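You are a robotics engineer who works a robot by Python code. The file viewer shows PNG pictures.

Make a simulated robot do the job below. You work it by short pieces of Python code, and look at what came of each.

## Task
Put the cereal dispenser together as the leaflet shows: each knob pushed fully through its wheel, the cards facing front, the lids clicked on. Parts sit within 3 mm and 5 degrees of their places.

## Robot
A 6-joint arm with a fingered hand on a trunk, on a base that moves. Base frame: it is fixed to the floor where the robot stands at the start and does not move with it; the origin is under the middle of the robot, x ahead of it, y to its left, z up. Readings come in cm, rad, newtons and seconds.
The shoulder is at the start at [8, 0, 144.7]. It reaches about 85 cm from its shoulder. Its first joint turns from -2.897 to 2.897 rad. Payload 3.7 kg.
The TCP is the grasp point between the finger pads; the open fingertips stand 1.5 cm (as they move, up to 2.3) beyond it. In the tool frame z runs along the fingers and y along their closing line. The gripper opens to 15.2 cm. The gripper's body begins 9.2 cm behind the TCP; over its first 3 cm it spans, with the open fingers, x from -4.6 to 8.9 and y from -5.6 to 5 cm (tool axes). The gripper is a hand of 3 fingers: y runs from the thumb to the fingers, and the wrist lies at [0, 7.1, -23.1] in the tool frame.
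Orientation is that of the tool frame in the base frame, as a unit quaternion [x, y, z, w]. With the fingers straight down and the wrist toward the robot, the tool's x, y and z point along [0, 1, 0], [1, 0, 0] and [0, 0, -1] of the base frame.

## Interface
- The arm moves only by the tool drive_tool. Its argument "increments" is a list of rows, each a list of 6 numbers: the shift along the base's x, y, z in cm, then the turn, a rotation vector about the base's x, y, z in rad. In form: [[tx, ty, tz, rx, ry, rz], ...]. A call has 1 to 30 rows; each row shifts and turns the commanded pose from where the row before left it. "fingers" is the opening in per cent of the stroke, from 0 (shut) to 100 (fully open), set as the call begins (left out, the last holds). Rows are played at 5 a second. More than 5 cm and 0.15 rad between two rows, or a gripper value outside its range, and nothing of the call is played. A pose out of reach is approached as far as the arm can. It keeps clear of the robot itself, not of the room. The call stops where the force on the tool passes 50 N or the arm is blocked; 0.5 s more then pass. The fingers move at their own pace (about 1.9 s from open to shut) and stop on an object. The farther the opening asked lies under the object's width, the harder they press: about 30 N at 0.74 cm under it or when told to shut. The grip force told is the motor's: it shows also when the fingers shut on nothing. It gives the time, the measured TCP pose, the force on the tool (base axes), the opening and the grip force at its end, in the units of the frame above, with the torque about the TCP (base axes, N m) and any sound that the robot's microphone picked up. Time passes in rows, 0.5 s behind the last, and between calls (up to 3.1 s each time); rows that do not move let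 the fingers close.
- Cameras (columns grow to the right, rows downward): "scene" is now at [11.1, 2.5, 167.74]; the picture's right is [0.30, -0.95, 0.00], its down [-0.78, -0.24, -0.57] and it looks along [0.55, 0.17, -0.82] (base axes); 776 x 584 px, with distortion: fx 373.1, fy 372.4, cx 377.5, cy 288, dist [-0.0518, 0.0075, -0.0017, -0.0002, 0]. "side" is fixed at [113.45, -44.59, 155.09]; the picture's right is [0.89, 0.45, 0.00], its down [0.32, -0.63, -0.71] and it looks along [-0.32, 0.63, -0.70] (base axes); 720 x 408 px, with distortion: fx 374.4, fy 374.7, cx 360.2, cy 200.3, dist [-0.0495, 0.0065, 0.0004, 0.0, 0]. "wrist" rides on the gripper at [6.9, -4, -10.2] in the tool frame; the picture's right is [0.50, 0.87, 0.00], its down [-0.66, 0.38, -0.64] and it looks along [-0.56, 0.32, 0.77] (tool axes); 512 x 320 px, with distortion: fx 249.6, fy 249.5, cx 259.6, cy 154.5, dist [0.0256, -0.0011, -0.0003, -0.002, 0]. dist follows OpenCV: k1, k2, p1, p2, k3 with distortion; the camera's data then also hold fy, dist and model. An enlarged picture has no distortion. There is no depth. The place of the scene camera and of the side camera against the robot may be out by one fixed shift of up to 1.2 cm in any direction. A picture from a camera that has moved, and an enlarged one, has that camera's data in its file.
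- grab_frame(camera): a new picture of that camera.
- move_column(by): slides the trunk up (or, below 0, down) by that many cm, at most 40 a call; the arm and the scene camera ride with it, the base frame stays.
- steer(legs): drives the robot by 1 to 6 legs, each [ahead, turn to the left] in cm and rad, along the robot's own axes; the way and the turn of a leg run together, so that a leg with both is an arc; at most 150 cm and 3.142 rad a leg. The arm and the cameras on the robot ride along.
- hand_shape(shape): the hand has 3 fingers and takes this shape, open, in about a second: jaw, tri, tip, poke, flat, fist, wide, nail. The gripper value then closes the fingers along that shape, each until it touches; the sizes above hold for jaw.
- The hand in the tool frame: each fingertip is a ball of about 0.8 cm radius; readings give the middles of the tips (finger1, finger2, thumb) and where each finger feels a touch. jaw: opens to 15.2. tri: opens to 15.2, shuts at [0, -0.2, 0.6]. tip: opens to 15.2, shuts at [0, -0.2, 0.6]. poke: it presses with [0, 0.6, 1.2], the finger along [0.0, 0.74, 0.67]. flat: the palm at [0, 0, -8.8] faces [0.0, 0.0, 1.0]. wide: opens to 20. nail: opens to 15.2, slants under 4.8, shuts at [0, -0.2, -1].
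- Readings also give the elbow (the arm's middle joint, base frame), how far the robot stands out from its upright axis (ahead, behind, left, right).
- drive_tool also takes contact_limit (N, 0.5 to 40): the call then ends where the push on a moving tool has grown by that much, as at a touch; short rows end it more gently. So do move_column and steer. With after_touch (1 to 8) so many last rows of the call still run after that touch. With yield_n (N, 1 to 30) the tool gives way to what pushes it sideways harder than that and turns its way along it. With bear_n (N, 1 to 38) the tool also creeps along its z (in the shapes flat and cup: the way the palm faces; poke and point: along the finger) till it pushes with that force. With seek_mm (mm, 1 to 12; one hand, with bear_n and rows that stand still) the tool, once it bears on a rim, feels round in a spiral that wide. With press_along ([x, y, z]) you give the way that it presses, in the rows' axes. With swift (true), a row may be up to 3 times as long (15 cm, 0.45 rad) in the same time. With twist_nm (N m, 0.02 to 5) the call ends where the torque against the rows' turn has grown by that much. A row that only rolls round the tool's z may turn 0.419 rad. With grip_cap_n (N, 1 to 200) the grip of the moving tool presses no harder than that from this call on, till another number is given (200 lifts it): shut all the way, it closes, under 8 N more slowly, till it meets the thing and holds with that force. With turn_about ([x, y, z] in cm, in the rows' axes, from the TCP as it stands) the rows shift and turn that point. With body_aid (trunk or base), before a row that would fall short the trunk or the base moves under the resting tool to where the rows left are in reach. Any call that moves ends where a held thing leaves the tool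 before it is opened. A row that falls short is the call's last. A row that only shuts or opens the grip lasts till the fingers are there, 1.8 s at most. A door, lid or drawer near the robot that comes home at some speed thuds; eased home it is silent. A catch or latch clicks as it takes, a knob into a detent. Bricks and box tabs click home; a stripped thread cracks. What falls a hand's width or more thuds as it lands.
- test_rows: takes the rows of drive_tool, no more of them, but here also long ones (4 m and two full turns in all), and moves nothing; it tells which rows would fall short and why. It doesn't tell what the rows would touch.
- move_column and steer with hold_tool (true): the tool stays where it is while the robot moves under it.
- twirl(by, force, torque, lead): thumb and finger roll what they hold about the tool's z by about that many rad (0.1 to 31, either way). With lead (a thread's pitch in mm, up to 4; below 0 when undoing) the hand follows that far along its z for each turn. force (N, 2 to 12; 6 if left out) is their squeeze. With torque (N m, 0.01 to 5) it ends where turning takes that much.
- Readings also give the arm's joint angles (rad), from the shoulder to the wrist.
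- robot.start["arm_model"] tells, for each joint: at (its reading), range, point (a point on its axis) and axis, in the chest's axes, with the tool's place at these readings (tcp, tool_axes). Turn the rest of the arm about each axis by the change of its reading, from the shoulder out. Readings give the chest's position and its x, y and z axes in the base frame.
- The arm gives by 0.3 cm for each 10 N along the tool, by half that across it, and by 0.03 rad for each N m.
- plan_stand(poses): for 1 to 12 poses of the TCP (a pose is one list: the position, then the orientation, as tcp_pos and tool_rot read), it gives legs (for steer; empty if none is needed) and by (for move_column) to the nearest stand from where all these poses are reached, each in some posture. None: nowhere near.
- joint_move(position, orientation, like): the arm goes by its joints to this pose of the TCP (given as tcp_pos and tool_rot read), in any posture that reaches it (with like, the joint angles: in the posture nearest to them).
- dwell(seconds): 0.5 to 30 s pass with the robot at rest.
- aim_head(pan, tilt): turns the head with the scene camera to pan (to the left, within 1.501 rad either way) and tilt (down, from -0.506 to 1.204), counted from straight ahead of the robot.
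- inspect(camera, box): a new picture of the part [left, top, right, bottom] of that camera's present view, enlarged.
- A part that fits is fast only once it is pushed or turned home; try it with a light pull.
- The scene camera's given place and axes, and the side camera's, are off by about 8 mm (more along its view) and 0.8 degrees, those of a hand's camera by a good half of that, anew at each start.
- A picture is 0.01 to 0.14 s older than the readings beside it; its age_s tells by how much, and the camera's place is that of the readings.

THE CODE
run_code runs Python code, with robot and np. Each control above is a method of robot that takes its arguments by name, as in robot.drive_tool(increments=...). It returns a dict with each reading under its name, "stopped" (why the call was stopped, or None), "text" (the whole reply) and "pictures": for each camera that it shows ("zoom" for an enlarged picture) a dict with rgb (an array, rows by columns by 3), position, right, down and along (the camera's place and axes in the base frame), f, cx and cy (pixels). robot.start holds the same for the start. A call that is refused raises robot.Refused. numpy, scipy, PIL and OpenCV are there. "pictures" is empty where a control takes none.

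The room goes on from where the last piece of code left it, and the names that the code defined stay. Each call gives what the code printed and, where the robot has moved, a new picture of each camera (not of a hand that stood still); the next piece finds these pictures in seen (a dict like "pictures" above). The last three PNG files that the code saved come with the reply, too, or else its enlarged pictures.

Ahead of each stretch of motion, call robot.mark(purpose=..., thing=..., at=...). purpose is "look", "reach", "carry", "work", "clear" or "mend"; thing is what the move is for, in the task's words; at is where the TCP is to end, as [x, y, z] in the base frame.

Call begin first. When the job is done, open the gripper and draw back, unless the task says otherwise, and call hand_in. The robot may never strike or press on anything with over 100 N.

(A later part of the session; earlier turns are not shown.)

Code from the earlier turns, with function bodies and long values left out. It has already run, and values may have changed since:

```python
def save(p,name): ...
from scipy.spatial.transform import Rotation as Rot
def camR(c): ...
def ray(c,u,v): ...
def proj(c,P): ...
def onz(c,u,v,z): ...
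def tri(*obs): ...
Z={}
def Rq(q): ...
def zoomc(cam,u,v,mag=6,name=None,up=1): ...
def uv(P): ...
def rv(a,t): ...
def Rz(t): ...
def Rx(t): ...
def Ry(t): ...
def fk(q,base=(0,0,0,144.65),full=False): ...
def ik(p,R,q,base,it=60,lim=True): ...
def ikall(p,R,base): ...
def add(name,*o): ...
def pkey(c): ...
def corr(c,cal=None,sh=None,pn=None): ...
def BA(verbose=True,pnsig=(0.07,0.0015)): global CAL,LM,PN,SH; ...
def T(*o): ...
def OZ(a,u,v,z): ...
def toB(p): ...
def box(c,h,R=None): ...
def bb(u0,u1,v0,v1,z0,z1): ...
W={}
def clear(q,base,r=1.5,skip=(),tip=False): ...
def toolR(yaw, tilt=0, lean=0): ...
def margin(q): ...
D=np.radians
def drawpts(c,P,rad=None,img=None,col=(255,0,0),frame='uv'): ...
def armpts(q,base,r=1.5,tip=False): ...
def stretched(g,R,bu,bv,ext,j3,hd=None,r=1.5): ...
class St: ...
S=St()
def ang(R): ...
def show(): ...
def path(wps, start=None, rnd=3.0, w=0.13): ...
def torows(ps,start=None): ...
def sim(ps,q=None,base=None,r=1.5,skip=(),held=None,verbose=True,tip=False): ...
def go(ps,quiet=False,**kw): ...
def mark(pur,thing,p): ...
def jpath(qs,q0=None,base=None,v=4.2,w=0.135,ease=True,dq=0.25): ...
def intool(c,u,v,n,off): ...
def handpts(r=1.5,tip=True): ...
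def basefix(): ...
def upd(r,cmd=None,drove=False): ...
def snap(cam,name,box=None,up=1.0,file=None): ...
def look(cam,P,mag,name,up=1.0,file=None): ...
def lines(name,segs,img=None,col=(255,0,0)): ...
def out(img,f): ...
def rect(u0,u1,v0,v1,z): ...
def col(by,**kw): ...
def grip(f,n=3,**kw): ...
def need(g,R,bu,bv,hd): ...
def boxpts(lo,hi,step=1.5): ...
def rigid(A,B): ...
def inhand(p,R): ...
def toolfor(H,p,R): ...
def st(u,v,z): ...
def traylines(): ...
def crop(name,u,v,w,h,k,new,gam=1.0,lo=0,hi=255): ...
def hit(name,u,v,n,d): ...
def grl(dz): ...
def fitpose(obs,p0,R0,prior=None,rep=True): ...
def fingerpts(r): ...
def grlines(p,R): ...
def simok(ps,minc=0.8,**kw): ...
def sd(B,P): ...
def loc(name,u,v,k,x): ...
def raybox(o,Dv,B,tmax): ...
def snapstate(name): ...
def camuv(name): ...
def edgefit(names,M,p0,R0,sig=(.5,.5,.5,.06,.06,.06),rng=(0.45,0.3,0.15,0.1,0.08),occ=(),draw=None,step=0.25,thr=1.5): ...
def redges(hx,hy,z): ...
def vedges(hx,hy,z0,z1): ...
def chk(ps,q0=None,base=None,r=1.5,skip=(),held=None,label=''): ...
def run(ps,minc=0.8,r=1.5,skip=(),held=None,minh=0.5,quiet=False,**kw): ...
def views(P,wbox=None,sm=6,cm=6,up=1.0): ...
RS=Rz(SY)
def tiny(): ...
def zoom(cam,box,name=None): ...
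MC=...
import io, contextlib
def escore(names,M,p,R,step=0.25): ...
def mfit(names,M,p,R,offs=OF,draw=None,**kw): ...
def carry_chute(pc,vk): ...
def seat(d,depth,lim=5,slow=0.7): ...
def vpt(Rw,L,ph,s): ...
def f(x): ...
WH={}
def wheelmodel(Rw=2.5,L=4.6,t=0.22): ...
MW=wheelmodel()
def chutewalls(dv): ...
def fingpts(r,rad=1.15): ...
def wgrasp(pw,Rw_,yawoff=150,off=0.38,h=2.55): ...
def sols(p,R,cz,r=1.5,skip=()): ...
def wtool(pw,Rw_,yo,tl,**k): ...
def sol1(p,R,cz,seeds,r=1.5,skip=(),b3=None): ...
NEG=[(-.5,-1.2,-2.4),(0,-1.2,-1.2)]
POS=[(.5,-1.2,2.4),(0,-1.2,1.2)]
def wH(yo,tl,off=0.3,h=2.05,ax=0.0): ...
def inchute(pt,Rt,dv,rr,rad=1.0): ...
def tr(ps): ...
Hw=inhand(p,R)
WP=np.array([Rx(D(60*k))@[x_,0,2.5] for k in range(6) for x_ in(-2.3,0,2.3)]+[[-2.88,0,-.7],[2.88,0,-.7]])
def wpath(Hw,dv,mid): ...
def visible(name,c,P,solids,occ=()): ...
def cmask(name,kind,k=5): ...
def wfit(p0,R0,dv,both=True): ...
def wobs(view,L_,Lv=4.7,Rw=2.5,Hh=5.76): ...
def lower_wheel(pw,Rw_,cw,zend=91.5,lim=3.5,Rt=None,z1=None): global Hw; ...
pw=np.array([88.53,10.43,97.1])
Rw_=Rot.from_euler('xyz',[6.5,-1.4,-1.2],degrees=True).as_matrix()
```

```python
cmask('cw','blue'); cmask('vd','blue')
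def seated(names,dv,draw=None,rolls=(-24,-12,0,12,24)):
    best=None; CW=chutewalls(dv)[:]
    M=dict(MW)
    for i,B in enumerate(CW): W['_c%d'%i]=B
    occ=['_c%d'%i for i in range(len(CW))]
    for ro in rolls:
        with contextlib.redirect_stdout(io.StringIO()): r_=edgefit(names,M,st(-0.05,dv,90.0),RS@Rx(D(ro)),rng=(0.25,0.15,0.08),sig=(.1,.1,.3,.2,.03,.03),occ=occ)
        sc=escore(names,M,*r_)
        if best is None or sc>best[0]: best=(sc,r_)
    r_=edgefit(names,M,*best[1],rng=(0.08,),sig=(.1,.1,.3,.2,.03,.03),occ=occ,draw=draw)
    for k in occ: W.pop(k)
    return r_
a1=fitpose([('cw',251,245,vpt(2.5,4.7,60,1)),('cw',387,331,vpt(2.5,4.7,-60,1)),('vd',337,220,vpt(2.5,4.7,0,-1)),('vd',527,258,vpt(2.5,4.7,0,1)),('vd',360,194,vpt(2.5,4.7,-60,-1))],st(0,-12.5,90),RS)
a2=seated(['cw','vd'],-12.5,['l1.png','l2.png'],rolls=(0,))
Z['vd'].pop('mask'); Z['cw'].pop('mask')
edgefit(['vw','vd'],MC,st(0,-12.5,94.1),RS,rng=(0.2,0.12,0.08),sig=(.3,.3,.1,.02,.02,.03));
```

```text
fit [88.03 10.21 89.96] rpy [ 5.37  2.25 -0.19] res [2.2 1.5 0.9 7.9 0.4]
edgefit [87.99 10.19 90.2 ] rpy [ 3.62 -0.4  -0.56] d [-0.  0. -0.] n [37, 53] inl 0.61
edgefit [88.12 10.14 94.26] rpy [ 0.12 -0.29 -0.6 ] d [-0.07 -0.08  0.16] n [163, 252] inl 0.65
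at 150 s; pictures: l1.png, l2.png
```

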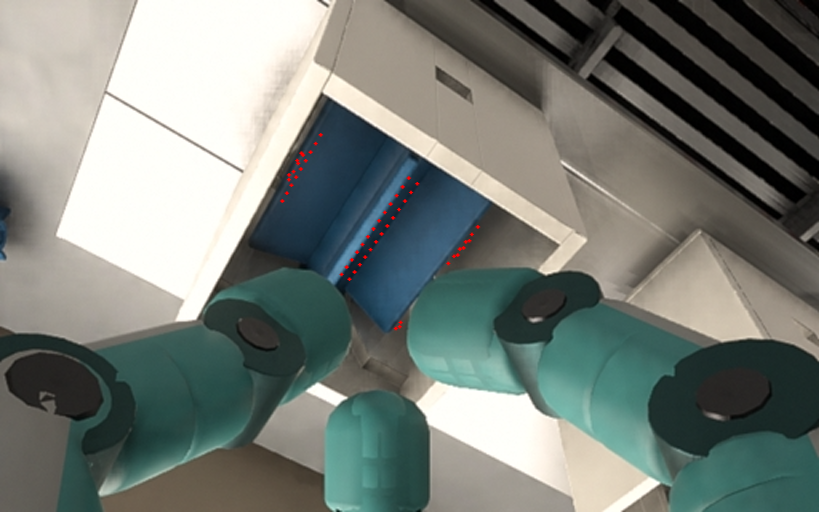

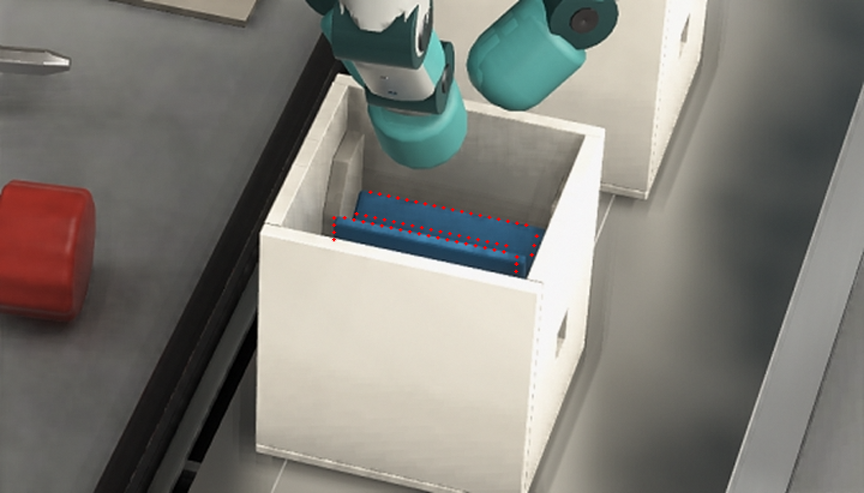

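```python
W['P3']=box(st(0,-12.5,90.5),[3.35,3.15,3.6],RS)
g,Rg=wtool(*WH['w3'],90,14,off=0.40,ax=0.35,h=2.15); hv=g-Rg[:,2]*3
p1=path([(S.cp+[-5,-3,0.3],toolR(D(95),D(7)),3),(np.array([70,-11,93.]),toolR(D(97),D(11)),4.6),(hv+[0,0,6.5],Rg,4.2)],rnd=3)
q=chk(p1,r=1.7); print(tr(p1))
b2=tuple(S.base[:3])+(S.base[3]-6.5,); chk([(hv,Rg),(g,Rg)],q,b2,r=1.7,skip=('w3',))
for z_ in(97.2,92.0): print(sol1(*wtool(st(0,0,z_),RS,90,14,ax=.35,h=2.15),b2[3],NEG),sol1(*wtool(st(0,0,z_),RS@Rx(D(4)),90,14,ax=.35,h=2.15),b2[3],NEG))
mark('reach','wheel',g); run(p1,r=1.7,fingers=11); col(-6.5)
views(WH['w3'][0],sm=8); cmask('vw','blue')
p,R=mfit(['vw'],MW,*WH['w3'],rng=(0.25,0.15,0.08),sig=(.5,.5,.05,.02,.005,.05),draw=['l1.png'])
```

```text
rows 13 bad [] margin 0.16 jump 0.29 clear (1.85, 'P3', 0)  q [ 0.95 -0.23  1.85 -0.26 -0.94 -2.38]
every row is in reach
 rows 2 bad [] margin 0.62 jump 0.13 clear (3.32, 'table', 1)  q [ 0.92 -0.2   1.72 -0.31 -0.84 -2.31]
(0.08, 5.05, array([-0.6 ,  0.88,  0.86, -0.73, -1.93, -1.05])) (0.07, 5.17, array([-0.58,  0.83,  0.97, -0.68, -1.94, -1.08]))
(0.25, -0.15, array([-0.6 ,  0.9 ,  0.61, -0.69, -1.76, -0.9 ])) (0.22, -0.03, array([-0.58,  0.83,  0.77, -0.65, -1.78, -0.95]))
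 rows 13 bad [] margin 0.16 jump 0.29 clear (1.85, 'P3', 0)  q [ 0.95 -0.23  1.85 -0.26 -0.94 -2.38]
stop: None | p [ 57.75 -26.6   88.5 ] ang [93.42 14.09  1.15] F [ 0.23  0.17 -0.9 ] M [ 0.02 -0.02 -0.02] w 1.81 g 0.1 
   q [ 0.96 -0.22  1.85 -0.24 -0.93 -2.4 ] base [ 30.49  -2.36   0.03 147.07] cmd [ 57.72 -26.52  88.64]
   fingertips: [[1.42, 0.86, 0.62], [-1.32, 0.8, 0.59], [0.01, -1.7, 0.59]] | joints allow a turn about the tool's z of: [1.571, -0.349]
stop: None | p [ 57.7  -26.59  82.13] ang [93.38 13.97  0.99] F [ 0.28 -0.15  0.2 ] M [ 0.02  0.02 -0.03] w 1.81 g 0.1 
   q [ 0.95 -0.22  1.85 -0.25 -0.94 -2.39] base [ 30.48  -2.36   0.03 140.61] cmd [ 57.72 -26.52  82.14]
   fingertips: [[1.42, 0.86, 0.62], [-1.32, 0.8, 0.59], [0.01, -1.7, 0.59]]
score 6.67 edgefit [ 57.97 -27.05  76.62] rpy [ 0.49 -0.    2.8 ] d [-0.05 -0.03  0.11] n [120] inl 0.89
at 154 s; pictures: scene, wrist, side, l1.png
```

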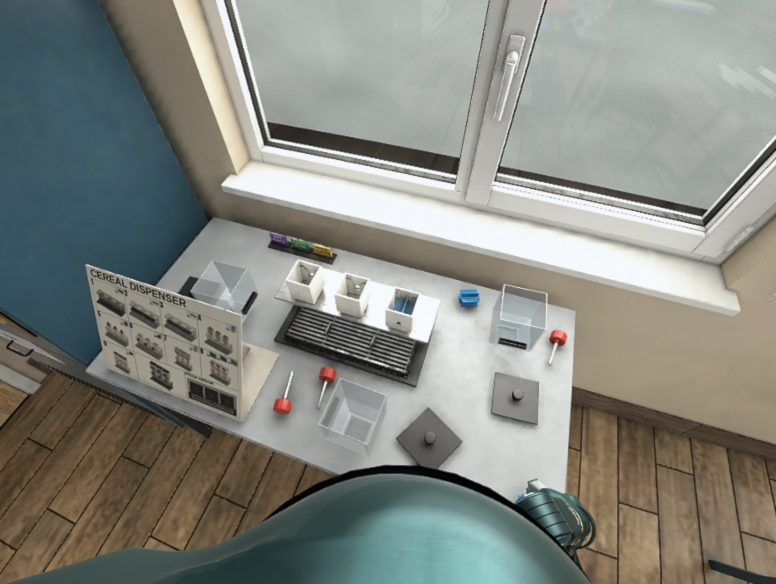

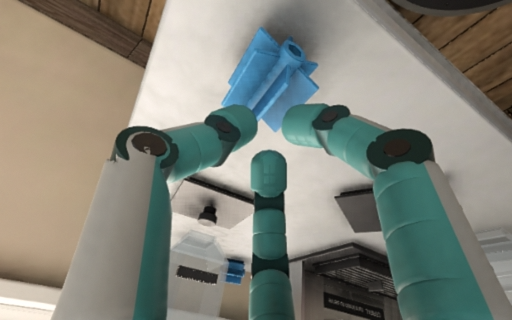

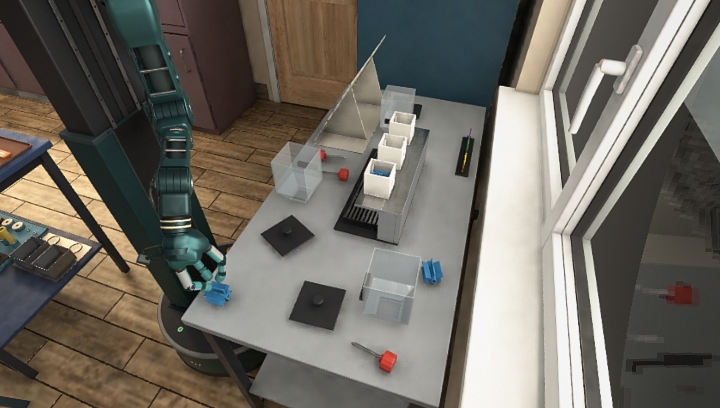

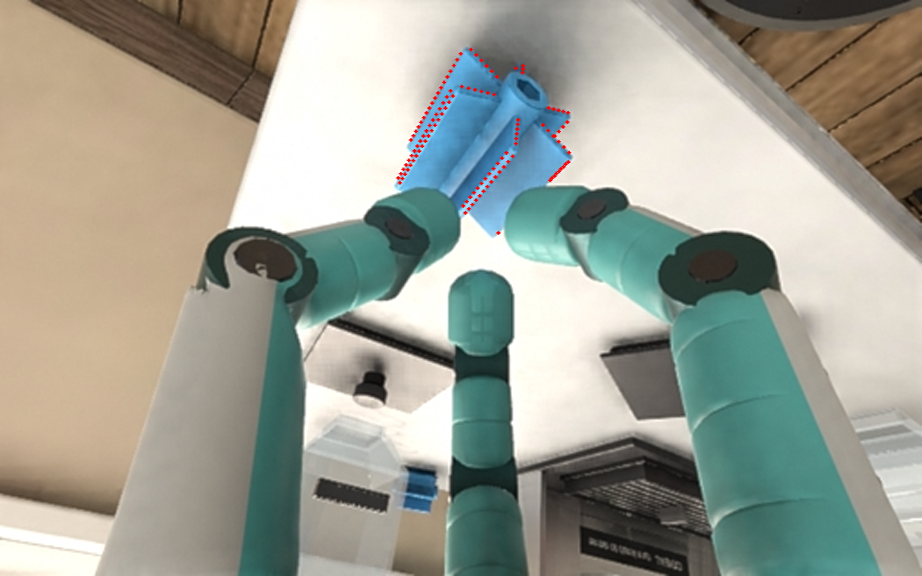

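```python
MW=wheelmodel(L=4.7)
WH['w3']=(np.array([58.15,-26.98,76.5]),Rz(D(2.9)))
g,Rg=wtool(*WH['w3'],90,14,off=0.40,ax=0.35,h=2.15)
r=go(path([(g-Rg[:,2]*1.5,Rg,0.5),(g,Rg,0.45)],rnd=0.3),contact_limit=4)
r=grip(0,3,grip_cap_n=9)
Hw=inhand(WH['w3'][0]+[0,0.1,0],WH['w3'][1]@Rx(D(2))); W.pop('w3')
pc=wpath(Hw,0,[(np.array([70,-11,92.]),toolR(D(104),D(12)),4.5),(np.array([79,4,100.]),toolR(D(108),D(14)),4.5),(np.array([83.5,14,100.6]),toolR(D(101),D(14)),4.5)])
chk(pc,r=1.2,held=Hw[0]+WP@Hw[1].T); print(tr(pc), ang(pc[-1][1]))
snap('wrist','cw',[195,40,355,180],up=1.6,file='l1.png');
```

```text
stop: None | p [ 58.4  -26.64  79.21] ang [93.31 14.05  0.99] F [ 0.2  -0.64  2.2 ] M [-0.01  0.02  0.02] w 1.8 g 0.1 
   q [ 0.93 -0.2   1.72 -0.29 -0.84 -2.33] base [ 30.48  -2.36   0.03 140.6 ] cmd [ 58.33 -26.57  79.23]
   fingertips: [[1.42, 0.86, 0.62], [-1.32, 0.8, 0.59], [0.01, -1.7, 0.59]] | touch: [[0.99, 1.06, 1.51], -, [0.51, -1.82, 1.54]] | joints allow a turn about the tool's z of: [1.92, -0.349]
stop: None | p [ 58.44 -26.65  79.18] ang [93.27 13.99  0.99] F [-0.67 -1.01 -0.3 ] M [-0.01  0.05  0.  ] w 0.26 g 9.1 
   q [ 0.93 -0.2   1.72 -0.29 -0.84 -2.33] base [ 30.49  -2.36   0.03 140.6 ] cmd [ 58.33 -26.57  79.23]
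   mean force: [-0.34, -0.21, 0.86] | fingertips: [[0.7, 0.38, 0.65], [-0.92, 0.48, 0.6], [0.03, -1.11, 0.71]] | touch: [[0.56, -0.18, 0.7], [-0.72, -0.2, 0.66], [0.01, -0.55, 0.72]] | joints allow a turn about the tool's z of: [1.92, -0.349]
 rows 19 bad [14, 15, 16] margin -0.00 jump 0.21 clear (3.94, 'P2', 18) ('held', (0.6, 'P2', 18)) q [-0.61  0.9   0.8  -0.76 -1.91 -1.03]
would fall short: row 15, 16 (row 15: joint 5 at its end (1 is at the shoulder); short by 2.0 cm and 0.052 rad; another posture of the arm reaches the last pose; with bod [90.1  14.02 -1.78]
at 157 s; pictures: scene, wrist, side, l1.png
```

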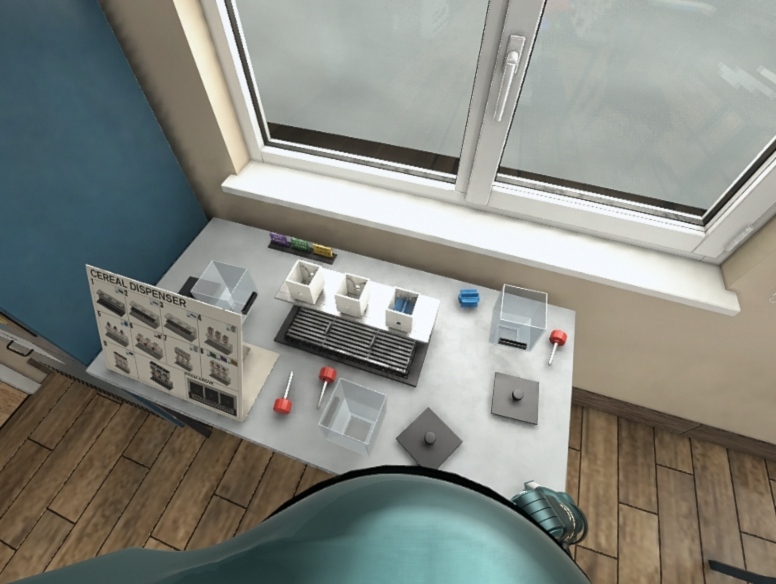

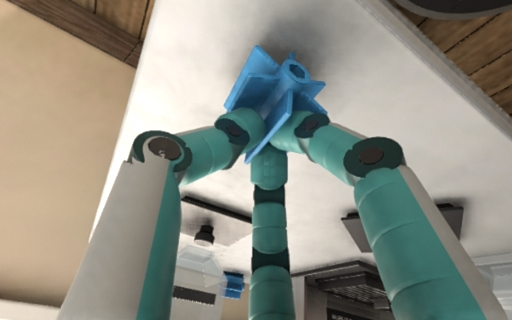

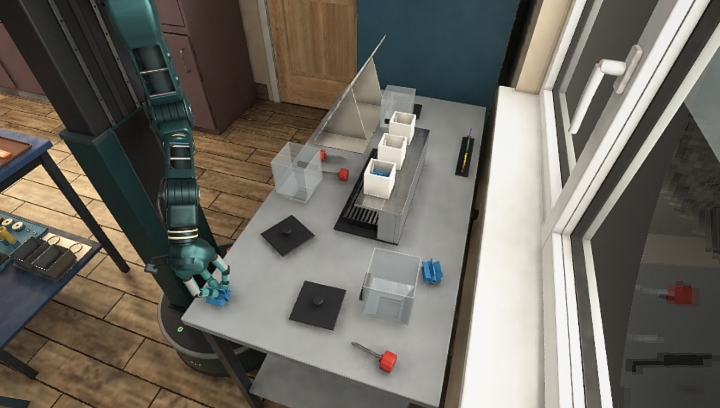

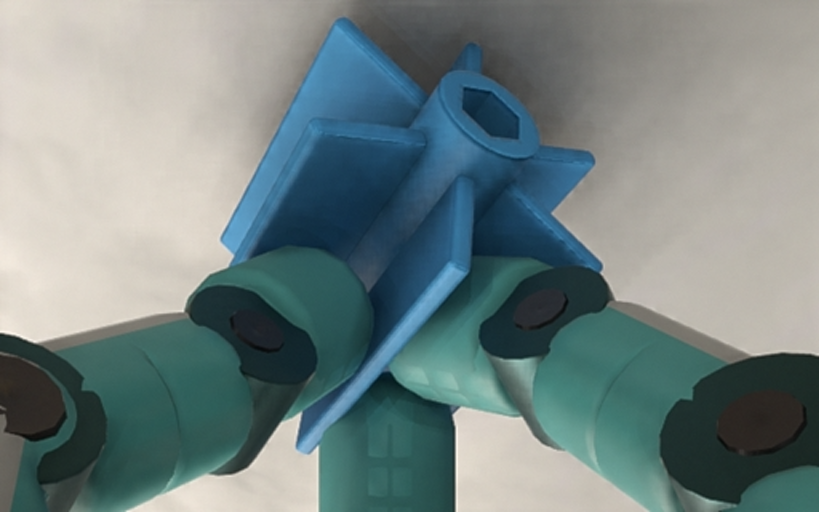

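```python
ow=[(0,-1,461,269),(0,1,305,449),(60,-1,314,124),(120,-1,343,20),(120,1,225,240),(-120,-1,590,159),(180,-1,472,46),(None,-1,490,114),(-60,-1,600,268)]
p,R=fitpose(wobs('cw',ow),*WH['w3']); Hw=inhand(p,R)
def wt(du,dv,z,yaw=0): return toolfor(Hw,st(du,dv,z),RS@Rz(D(yaw)))
pc=path([(S.cp+[0,0,6],S.cR,2.5),(np.array([70,-11,92.]),toolR(D(106),D(12)),4.5),(*wt(-9.5,-17,97.3,25),4.5),(*wt(-3,-5,97.5,14),4),(*wt(0,0,97.2),2)],rnd=3)
hp=Hw[0]+WP@Hw[1].T
chk(pc,r=1.2,held=hp); t=tr(pc); print(t, ang(pc[-1][1]))
if chk.ok and 'every' in t:
    mark('carry','wheel',wt(0,0,92)[0]); run(pc,r=1.2,held=hp,minh=0.4)
    views(st(0,0,95),sm=7,cm=8); print('pred',S.p+S.R@Hw[0],Rot.from_matrix(S.R@Hw[1]).as_euler('xyz',degrees=True))
    snap('wrist','cw',[195,40,355,180],up=1.6,file='l1.png'); look('side',st(0,0,96.5),18,'cd',1.3,'l2.png')
    cw,Rc=edgefit(['vw'],MC,st(0,0,94.1),RS,rng=(0.2,0.12,0.08),sig=(.3,.3,.1,.01,.01,.03),draw=['l3.png'])
    cd,Rcd=edgefit(['vd'],MC,st(0,0,94.1),RS,rng=(0.2,0.12,0.08),sig=(.3,.3,.02,.01,.01,.03),occ=['P3'])
```

```text
fit [ 58.38 -27.04  76.39] rpy [-0.17 -0.08  5.67] res [3.  2.4 2.6 2.3 1.1 2.2 2.6 0.4 1.1]
 rows 19 bad [] margin 0.03 jump 0.21 clear (4.09, 'P2', 18) ('held', (0.6, 'P2', 18)) q [-0.6   0.89  0.83 -0.72 -1.94 -1.  ]
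every row is in reach [87.24 13.94 -0.3 ]
 rows 19 bad [] margin 0.03 jump 0.21 clear (4.09, 'P2', 18) ('held', (0.6, 'P2', 18)) q [-0.6   0.89  0.83 -0.72 -1.94 -1.  ]
stop: None | p [88.34 23.03 99.89] ang [87.27 14.13 -0.05] F [ 1.02  0.65 -0.2 ] M [ 0.02 -0.03  0.01] w 0.27 g 9.1 
   q [-0.6   0.88  0.84 -0.72 -1.94 -1.  ] base [ 30.49  -2.36   0.03 140.62] cmd [88.33 23.09 99.99]
   fingertips: [[0.55, 0.38, 0.59], [-0.66, 0.38, 0.51], [-0.07, -1.16, 0.59]] | touch: [[0.41, -0.04, 0.62], [-0.43, 0.05, 0.62], [0.01, -0.49, 0.64]] | joints allow a turn about the tool's z of: [0.349, -1.92]
pred [88.25 22.67 97.09] [ 0.24 -0.18 -0.15]
edgefit [88.06 22.7  94.18] rpy [-0.26  0.29 -0.11] d [-0.17 -0.02  0.08] n [202] inl 0.84
edgefit [88.4  22.04 94.67] rpy [ 0.15 -0.25 -0.4 ] d [ 0.17 -0.68  0.57] n [263] inl 0.84
at 162 s; pictures: scene, wrist, side, l1.png, l2.png, l3.png
```

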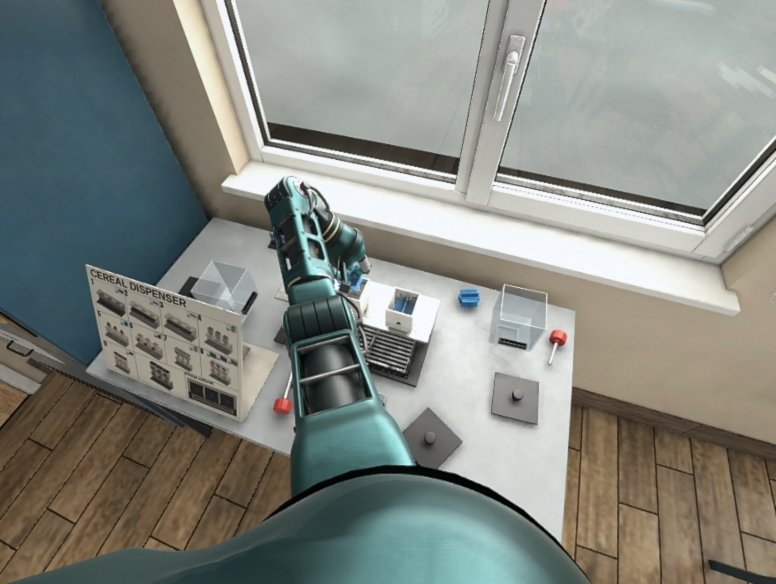

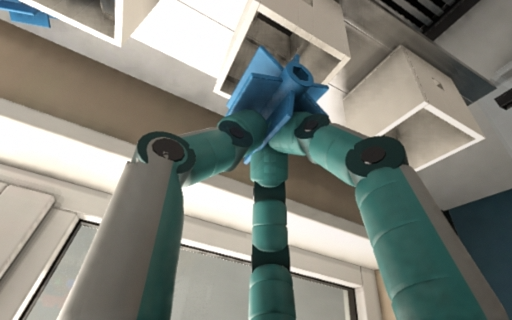

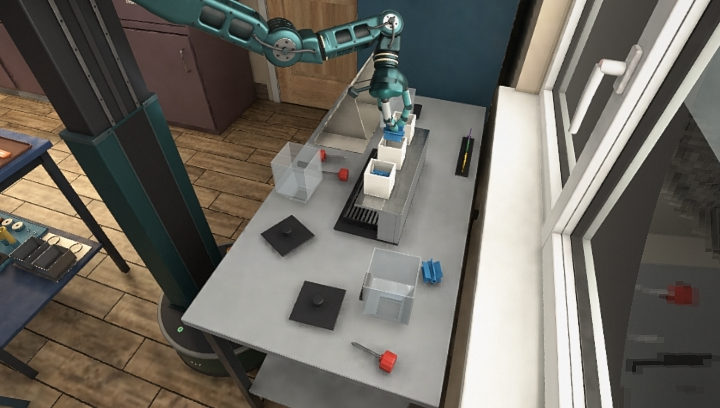

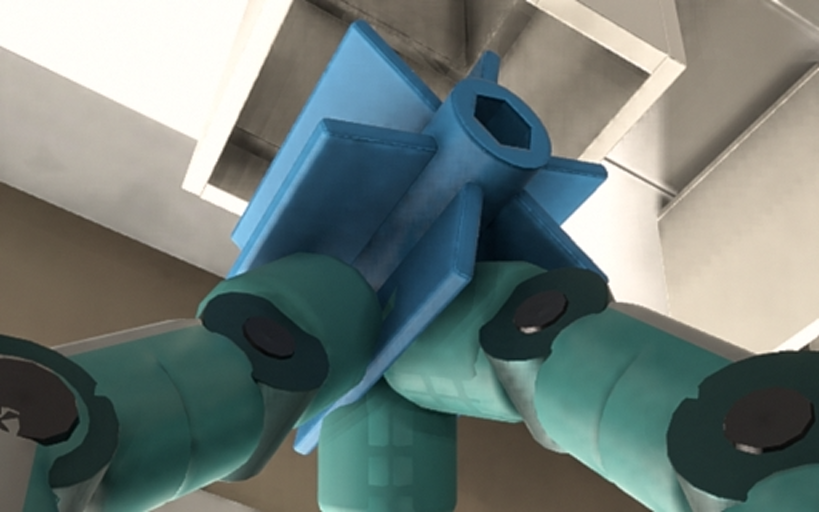

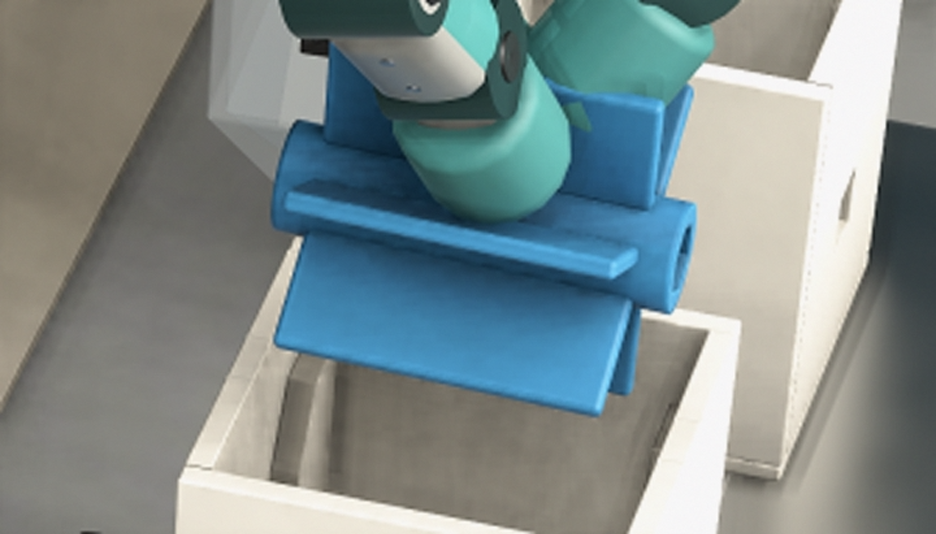

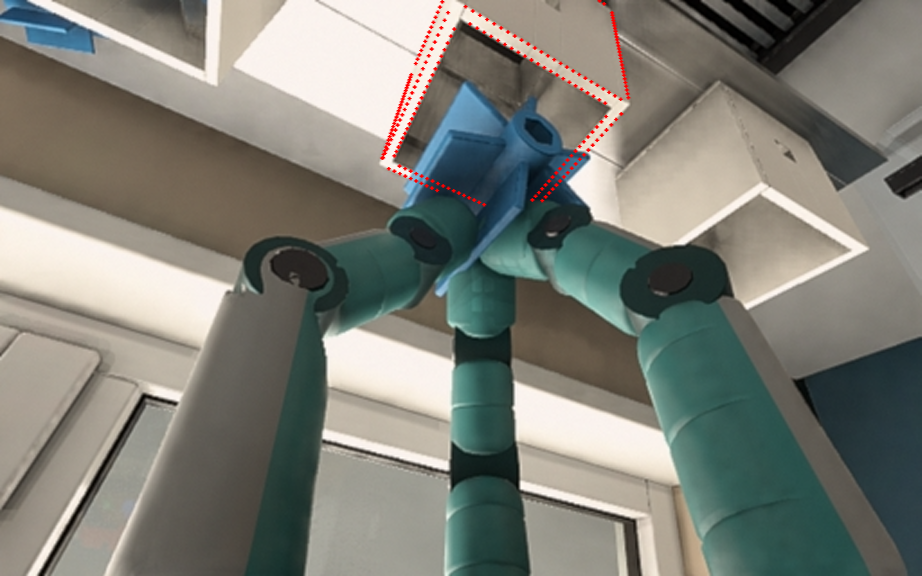

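```python
ow=[(0,-1,464,277),(0,1,302,450),(60,-1,325,124),(120,-1,359,23),(120,1,235,240),(-120,-1,604,171),(180,-1,490,54),(None,-1,503,123),(-60,-1,606,282)]
od=[(0,1,660,102),(60,-1,288,201),(60,1,613,269),(120,-1,277,343),(120,1,598,410),(180,1,630,390),(-60,1,688,88),(None,1,683,258)]
a1=fitpose(wobs('cw',ow),S.p+S.R@Hw[0],RS); a2=fitpose(wobs('cw',ow)+wobs('cd',od),*a1)
a3=fitpose(wobs('cd',od),*a2,prior=[5,5,.01,1,1,1])
print(OZ('cd',180,480,94.13)+[3.35,3.15,0],OZ('cd',740,322,94.13)-[3.35,3.15,0]); tiny()
```

```text
fit [88.2  22.79 97.19] rpy [ 2.88  0.64 -1.07] res [3.7 2.5 2.4 1.3 3.2 0.5 2.4 0.7 0.5]
fit [88.28 22.86 97.18] rpy [ 2.66  0.11 -0.23] res [1.3 9.2 9.4 8.4 5.4 2.  6.1 4.7 1.5 5.1 6.8 1.3 6.3 2.4 2.5 4.2 5. ]
fit [88.31 22.96 97.18] rpy [ 2.78  0.58 -0.85] res [1.9 1.4 1.3 0.9 1.1 1.  1.7 2.6]
[88.26 22.76 94.13] [88.32 22.78 94.13]
at 162 s; pictures: t.png
```

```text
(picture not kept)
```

```python
r=lower_wheel(a1[0],Rot.from_euler('xyz',[2.8,0.6,-1.0],degrees=True).as_matrix(),[88.13,22.67],zend=91.9,Rt=RS@Rx(D(1)))
print([inchute(S.p+[0.1,0.04,0],S.R,0,rr,rad=0.9) for rr in([.7,.7,1.15],1.35)])
look('side',st(0,0,93),12,'cd',1.2,'l2.png'); snap('wrist','cw',[160,10,400,190],up=1.6,file='l1.png');
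```

```text
rows 14 bad [] margin 0.07 jump 0.03 clear (5.86, 'shelf', 13)  q [-0.62  0.92  0.54 -0.7  -1.75 -0.84]
every row is in reach [88.12 14.72 -1.65]
stop: None | p [88.29 23.03 94.52] ang [88.14 14.58 -1.42] F [ 0.73 -0.52  0.4 ] M [0. 0. 0.] w 0.4 g 9.2 
   q [-0.61  0.92  0.55 -0.7  -1.75 -0.84] base [ 30.49  -2.36   0.03 140.62] cmd [88.23 23.06 94.59]
   fingertips: [[0.59, 0.35, 0.44], [-0.66, 0.38, 0.51], [-0.07, -1.16, 0.59]] | touch: [[0.39, 0.01, 0.58], [-0.46, 0.01, 0.49], [-0.04, -0.44, 0.56]] | joints allow a turn about the tool's z of: [0.175, -1.92]
wheel at [88.17 22.71 91.82]
[[0.4, 0.96, 0.43], [0.02, 0.55, 0.3]]
at 165 s; pictures: scene, wrist, side, l2.png, l1.png
```

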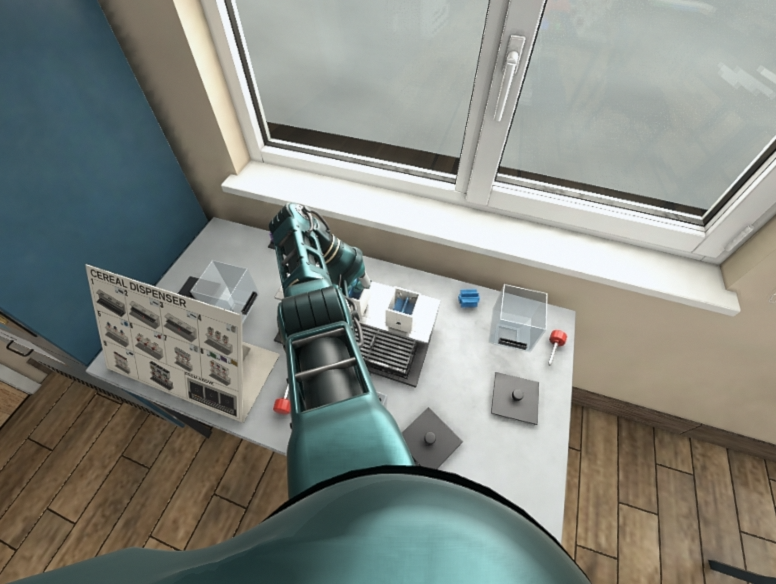

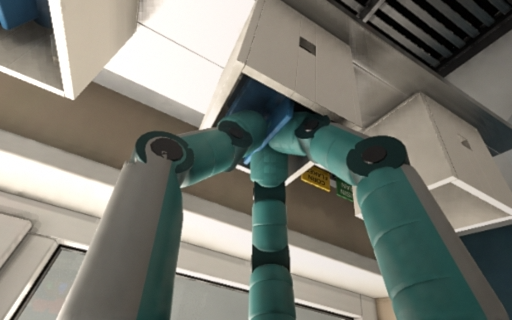

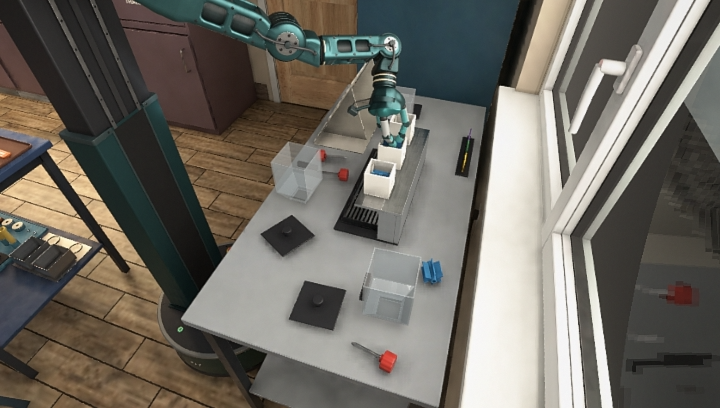

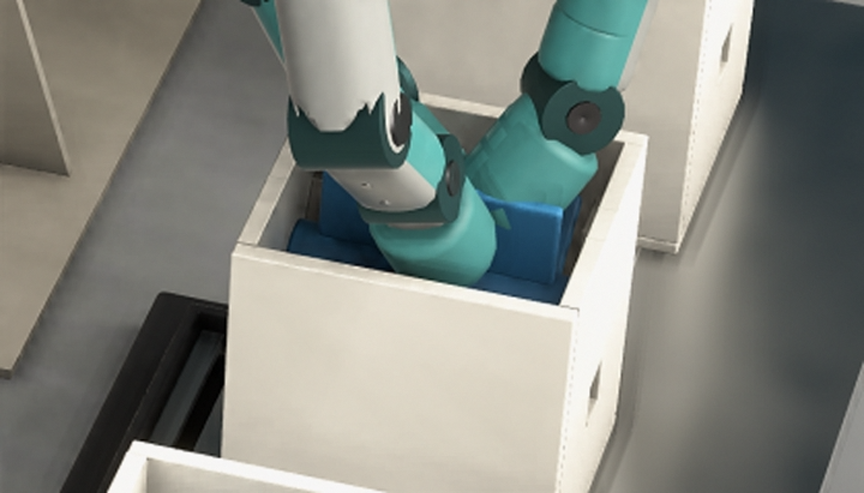

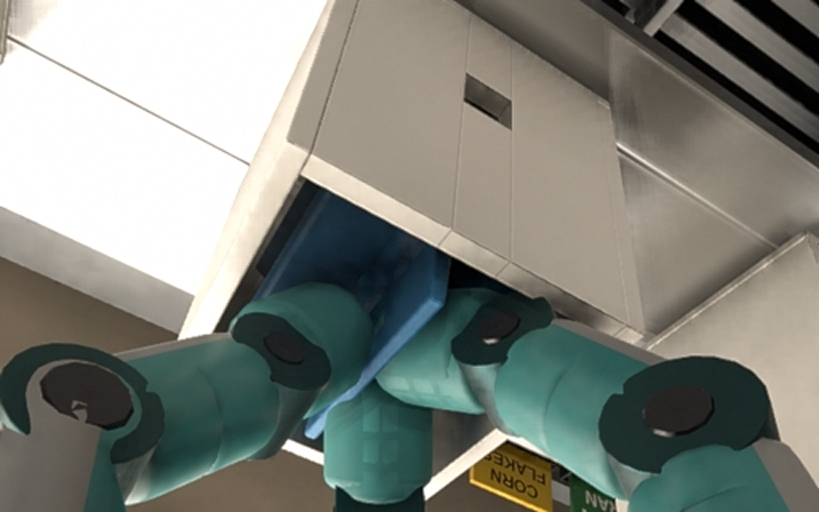

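```python
pw1,Rw1=WH['w1']
g,Rg=wtool(pw1,Rw1@Rx(D(-5)),90,-12,off=0.36,ax=-0.3,h=2.15); print(g,ang(Rg))
if ang(Rg)[1]<4: g,Rg=wtool(pw1,Rw1@Rx(D(5)),90,-12,off=0.36,ax=-0.3,h=2.15); print(g,ang(Rg))
hv=g-Rg[:,2]*3
for cz in(118,116,114,112): print(cz,sol1(g,Rg,cz,POS,r=1.7,skip=('w1',)),sol1(hv,Rg,cz,POS,r=1.7))
cz=113.5; dz=S.base[3]-cz
p0=path([(S.cp-S.cR[:,2]*3.5,S.cR,1.5)]); q1=chk(p0,r=1.3,skip=('P2',))
qh=sol1(hv+[0,0,dz],Rg,S.base[3],POS)[2]; qh,ok=ik(hv+[0,0,dz],Rg,qh,S.base)
qb,ok=ik(p0[-1][0]+[0.5,-3,4],toolR(D(80),D(14),D(0)),q1,S.base); print(qb,ok,q1,qh)
ps=jpath([qh],q0=q1); q=chk(ps,q1,r=1.7)
for p_,R_ in ps[::3]: print(p_,R_[:,2])
print(tr((p0+ps)[:30]))
for cz2 in(126,130,134): print(cz2,[sol1(*wtool(st(0,12.5,z_),RS,270,12,ax=.3),cz2,POS) for z_ in(97.2,91.8)])
tiny()
```

```text
[106.13  -4.81  79.2 ] [198.59   8.67  -9.7 ]
118 (0.36, 1.37, array([ 0.05,  1.05,  0.54,  0.15, -0.79,  2.65])) (0.32, 1.71, array([ 0.04,  1.01,  0.74,  0.12, -0.95,  2.69]))
116 (0.34, 1.37, array([ 0.05,  1.04,  0.64,  0.14, -0.88,  2.66])) (0.31, 1.71, array([ 0.04,  1.02,  0.8 ,  0.12, -1.01,  2.69]))
114 (0.33, 1.37, array([ 0.05,  1.04,  0.71,  0.13, -0.95,  2.68])) (0.3, 1.71, array([ 0.04,  1.03,  0.84,  0.11, -1.07,  2.7 ]))
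112 (0.32, 1.37, array([ 0.05,  1.05,  0.77,  0.12, -1.02,  2.69])) (0.29, 1.71, array([ 0.04,  1.05,  0.88,  0.11, -1.13,  2.71]))
 rows 3 bad [] margin 0.09 jump 0.12 clear (6.16, 'P3', 0)  q [-0.63  0.85  0.83 -0.74 -1.92 -0.97]
[-0.55  0.83  1.04 -0.72 -2.01 -1.03] False [-0.63  0.85  0.83 -0.74 -1.92 -0.97] [ 0.04  1.04  0.85  0.11 -1.09  2.7 ]
 rows 35 bad [] margin 0.10 jump 0.12 clear (2.1, 'P2', 0)  q [ 0.04  1.04  0.85  0.11 -1.09  2.7 ]
[88.33 23.1  98.18] [ 0.29 -0.01 -0.96]
[93.94 22.05 99.95] [ 0.51  0.03 -0.86]
[ 98.78  19.75 102.34] [ 0.69 -0.   -0.73]
[102.55  16.34 104.86] [ 0.8  -0.11 -0.6 ]
[105.1   12.16 107.09] [ 0.83 -0.26 -0.49]
[106.44   7.68 108.71] [ 0.79 -0.43 -0.44]
[106.76   3.41 109.58] [ 0.69 -0.57 -0.45]
[106.37  -0.19 109.73] [ 0.55 -0.65 -0.52]
[105.68  -2.8  109.37] [ 0.4  -0.66 -0.63]
[105.09  -4.29 108.85] [ 0.27 -0.59 -0.76]
[104.96  -4.73 108.6 ] [ 0.18 -0.43 -0.89]
[105.51  -4.41 109.07] [ 0.15 -0.21 -0.97]
every row is in reach
126 [(0.42, 5.06, array([-0.56,  1.  ,  1.17,  0.46, -1.59,  2.23])), (0.53, -0.34, array([-0.56,  0.92,  1.12,  0.46, -1.48,  2.18]))]
130 [(0.5, 5.06, array([-0.56,  0.94,  1.14,  0.46, -1.51,  2.19])), (0.63, -0.34, array([-0.56,  0.88,  1.06,  0.47, -1.38,  2.13]))]
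134 [(0.59, 5.06, array([-0.56,  0.89,  1.08,  0.47, -1.41,  2.15])), (0.74, -0.34, array([-0.56,  0.85,  0.96,  0.49, -1.27,  2.07]))]
at 165 s; pictures: scene, wrist, side, t.png
```

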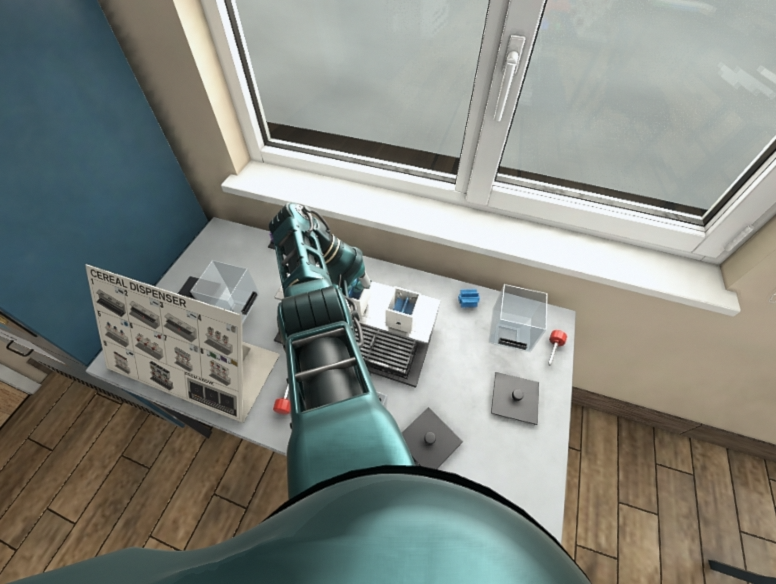

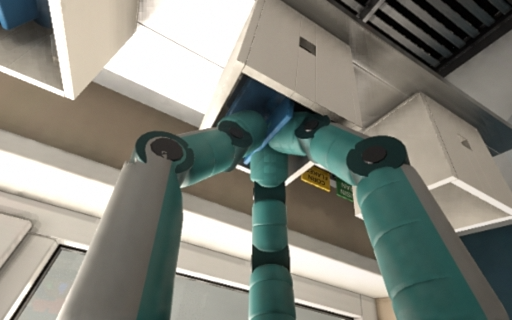

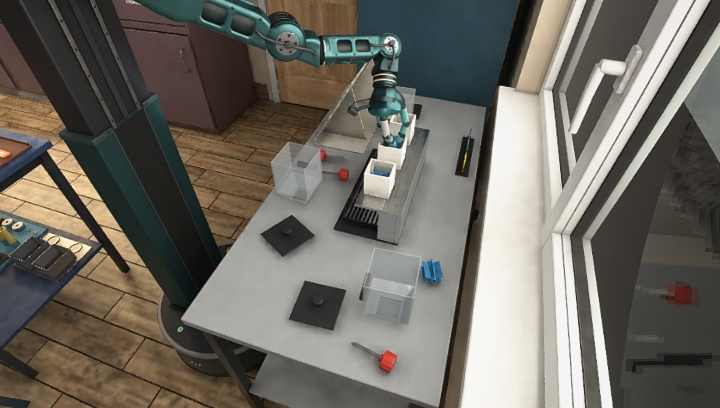

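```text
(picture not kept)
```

```python
cz=116.5; dz=S.base[3]-cz
qh,ok=ik(hv+[0,0,dz],Rg,qh,S.base)
def colchk(q,dz,r=1.7,skip=(),b=None):
    b=S.base if b is None else b
    return min((clear(q,tuple(b[:3])+(b[3]+t,),r,skip,True)+(round(t,1),) for t in np.linspace(0,dz,int(abs(dz))+2)))
print(ok,colchk(qh,-dz))
mark('clear','wheel',p0[-1][0]); grip(7.5,2)
r=go(p0); snap('wrist','cw2',[160,10,400,190],up=1.6,file='l1.png'); look('side',st(0,0,93),12,'cd2',1.2,'l2.png')
ps=jpath([qh],v=6,w=0.2,dq=0.2); chk(ps,r=1.7); print(len(ps))
```

```text
True (1.18, 'w1', np.float64(-24.1))
stop: None | p [88.26 23.01 94.49] ang [88.18 14.54 -1.41] F [ 1.02 -0.57  0.9 ] M [ 0.    0.   -0.01] w 1.12 g 0.2 
   q [-0.61  0.92  0.55 -0.7  -1.75 -0.84] base [ 30.49  -2.36   0.03 140.62] cmd [88.23 23.06 94.59]
   mean force: [0.37, -0.21, 0.01] | fingertips: [[0.91, 0.45, 0.48], [-0.97, 0.63, 0.59], [-0.04, -1.4, 0.46]] | touch: [[3.34, 1.44, -0.58], -, -] | joints allow a turn about the tool's z of: [0.175, -1.92]
stop: None | p [87.35 23.14 97.96] ang [88.15 14.57 -1.37] F [0.02 0.1  0.6 ] M [ 0.02 -0.01 -0.03] w 1.13 g 0.0 
   q [-0.62  0.85  0.84 -0.73 -1.92 -0.98] base [ 30.49  -2.36   0.03 140.63] cmd [87.34 23.16 97.98]
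   fingertips: [[1.27, 0.71, 0.61], [-1.06, 0.66, 0.61], [0.0, -1.34, 0.64]] | joints allow a turn about the tool's z of: [0.873, -1.92]
 rows 24 bad [] margin 0.11 jump 0.17 clear (2.14, 'P2', 0)  q [ 0.04  1.01  0.79  0.12 -1.    2.69]
24
at 167 s; pictures: scene, wrist, side, l1.png, l2.png
```

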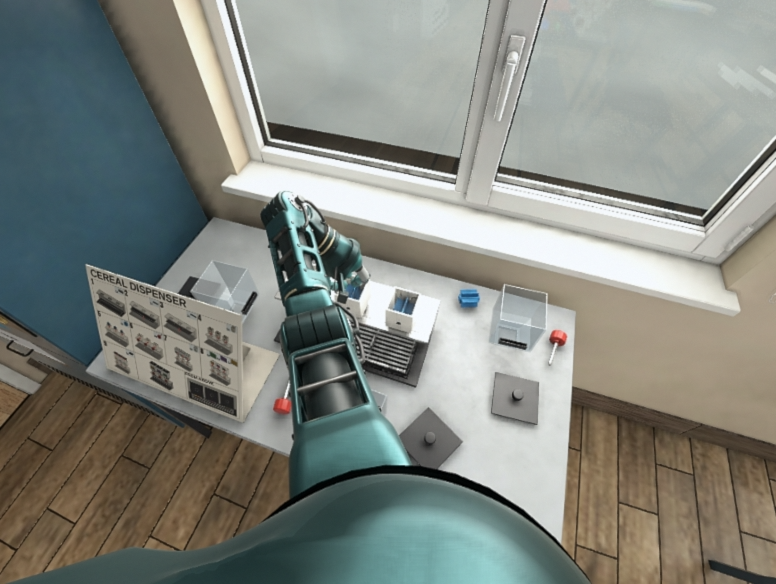

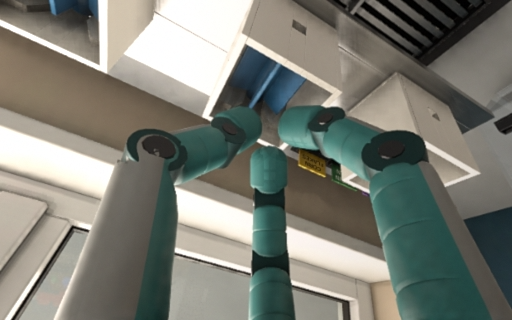

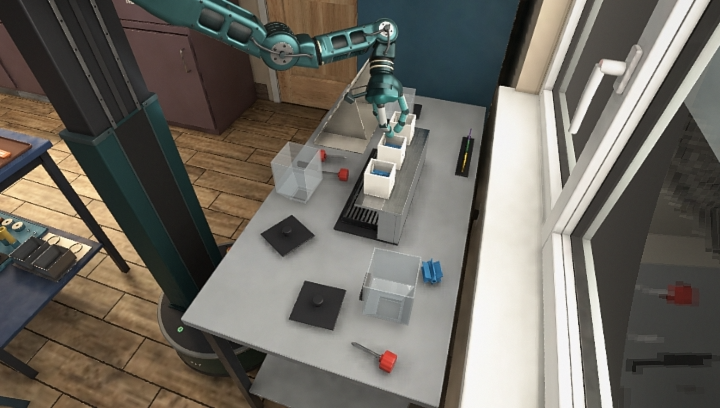

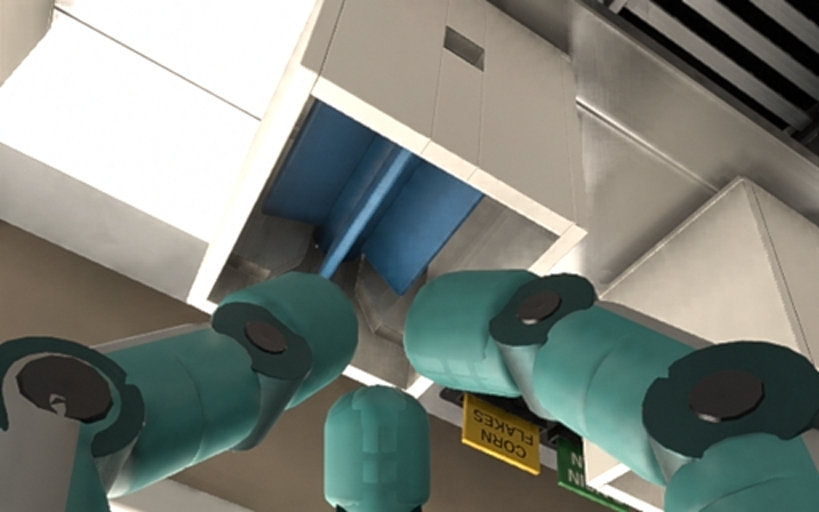

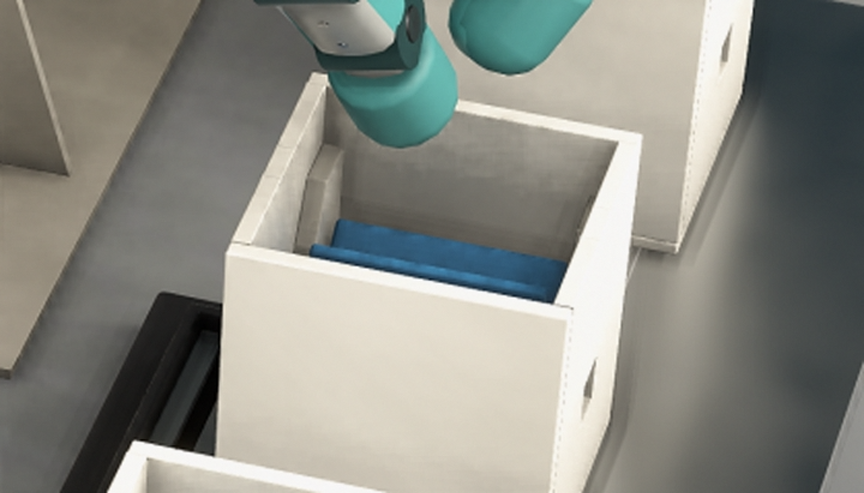

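```python
a1=fitpose([('cw2',264,211,vpt(2.5,4.7,60,1)),('cw2',402,293,vpt(2.5,4.7,-60,1)),('cw2',325,277,vpt(2.5,4.7,0,1)),('cd2',312,247,vpt(2.5,4.7,0,-1)),('cd2',340,221,vpt(2.5,4.7,-60,-1))],st(0,0,90),RS,prior=[1,1,1,1,.02,.02])
assert abs(a1[0][2]-90)<0.3
mark('reach','wheel',g); r=go(ps,swift=True,fingers=11)
assert np.linalg.norm(S.p-S.cp)<0.6 and S.q[5]>2.4
print(colchk(S.q,hv[2]-S.cp[2])); col(hv[2]-S.cp[2])
views(pw1,sm=8); cmask('vw','blue')
p,R=mfit(['vw'],MW,pw1,Rw1,rng=(0.25,0.15,0.08),sig=(.5,.5,.05,.02,.005,.05),draw=['l1.png']); out(Z['vd']['rgb'],'l2.png')
```

```text
fit [88.1  22.8  89.92] rpy [ 6.39  0.93 -0.82] res [2.  1.  5.1 0.5 1.7]
stop: None | p [105.78  -4.31 106.26] ang [198.52   8.33  -9.48] F [ 0.17 -0.23 -0.1 ] M [ 0.    0.01 -0.01] w 1.49 g 0.0 
   q [ 0.04  1.02  0.77  0.12 -0.99  2.69] base [ 30.49  -2.37   0.03 140.62] cmd [105.68  -4.31 106.24]
   fingertips: [[1.39, 0.84, 0.7], [-1.4, 0.77, 0.62], [0.03, -1.64, 0.6]] | joints allow a turn about the tool's z of: [0.175, -0.524]
(1.24, 'w1', np.float64(-24.1))
stop: None | p [105.77  -4.3   82.23] ang [198.73   8.36  -9.67] F [-0.07  0.21  0.6 ] M [0.03 0.01 0.02] w 1.49 g 0.0 
   q [ 0.04  1.02  0.77  0.12 -1.    2.69] base [ 30.49  -2.37   0.03 116.44] cmd [105.68  -4.31  82.12]
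   fingertips: [[1.39, 0.84, 0.7], [-1.4, 0.77, 0.62], [0.03, -1.64, 0.6]]
score 7.28 edgefit [106.52  -4.52  76.5 ] rpy [  1.53  -0.47 110.11] d [-0. -0.  0.] n [95] inl 0.83
at 176 s; pictures: scene, wrist, side, l1.png, l2.png
```

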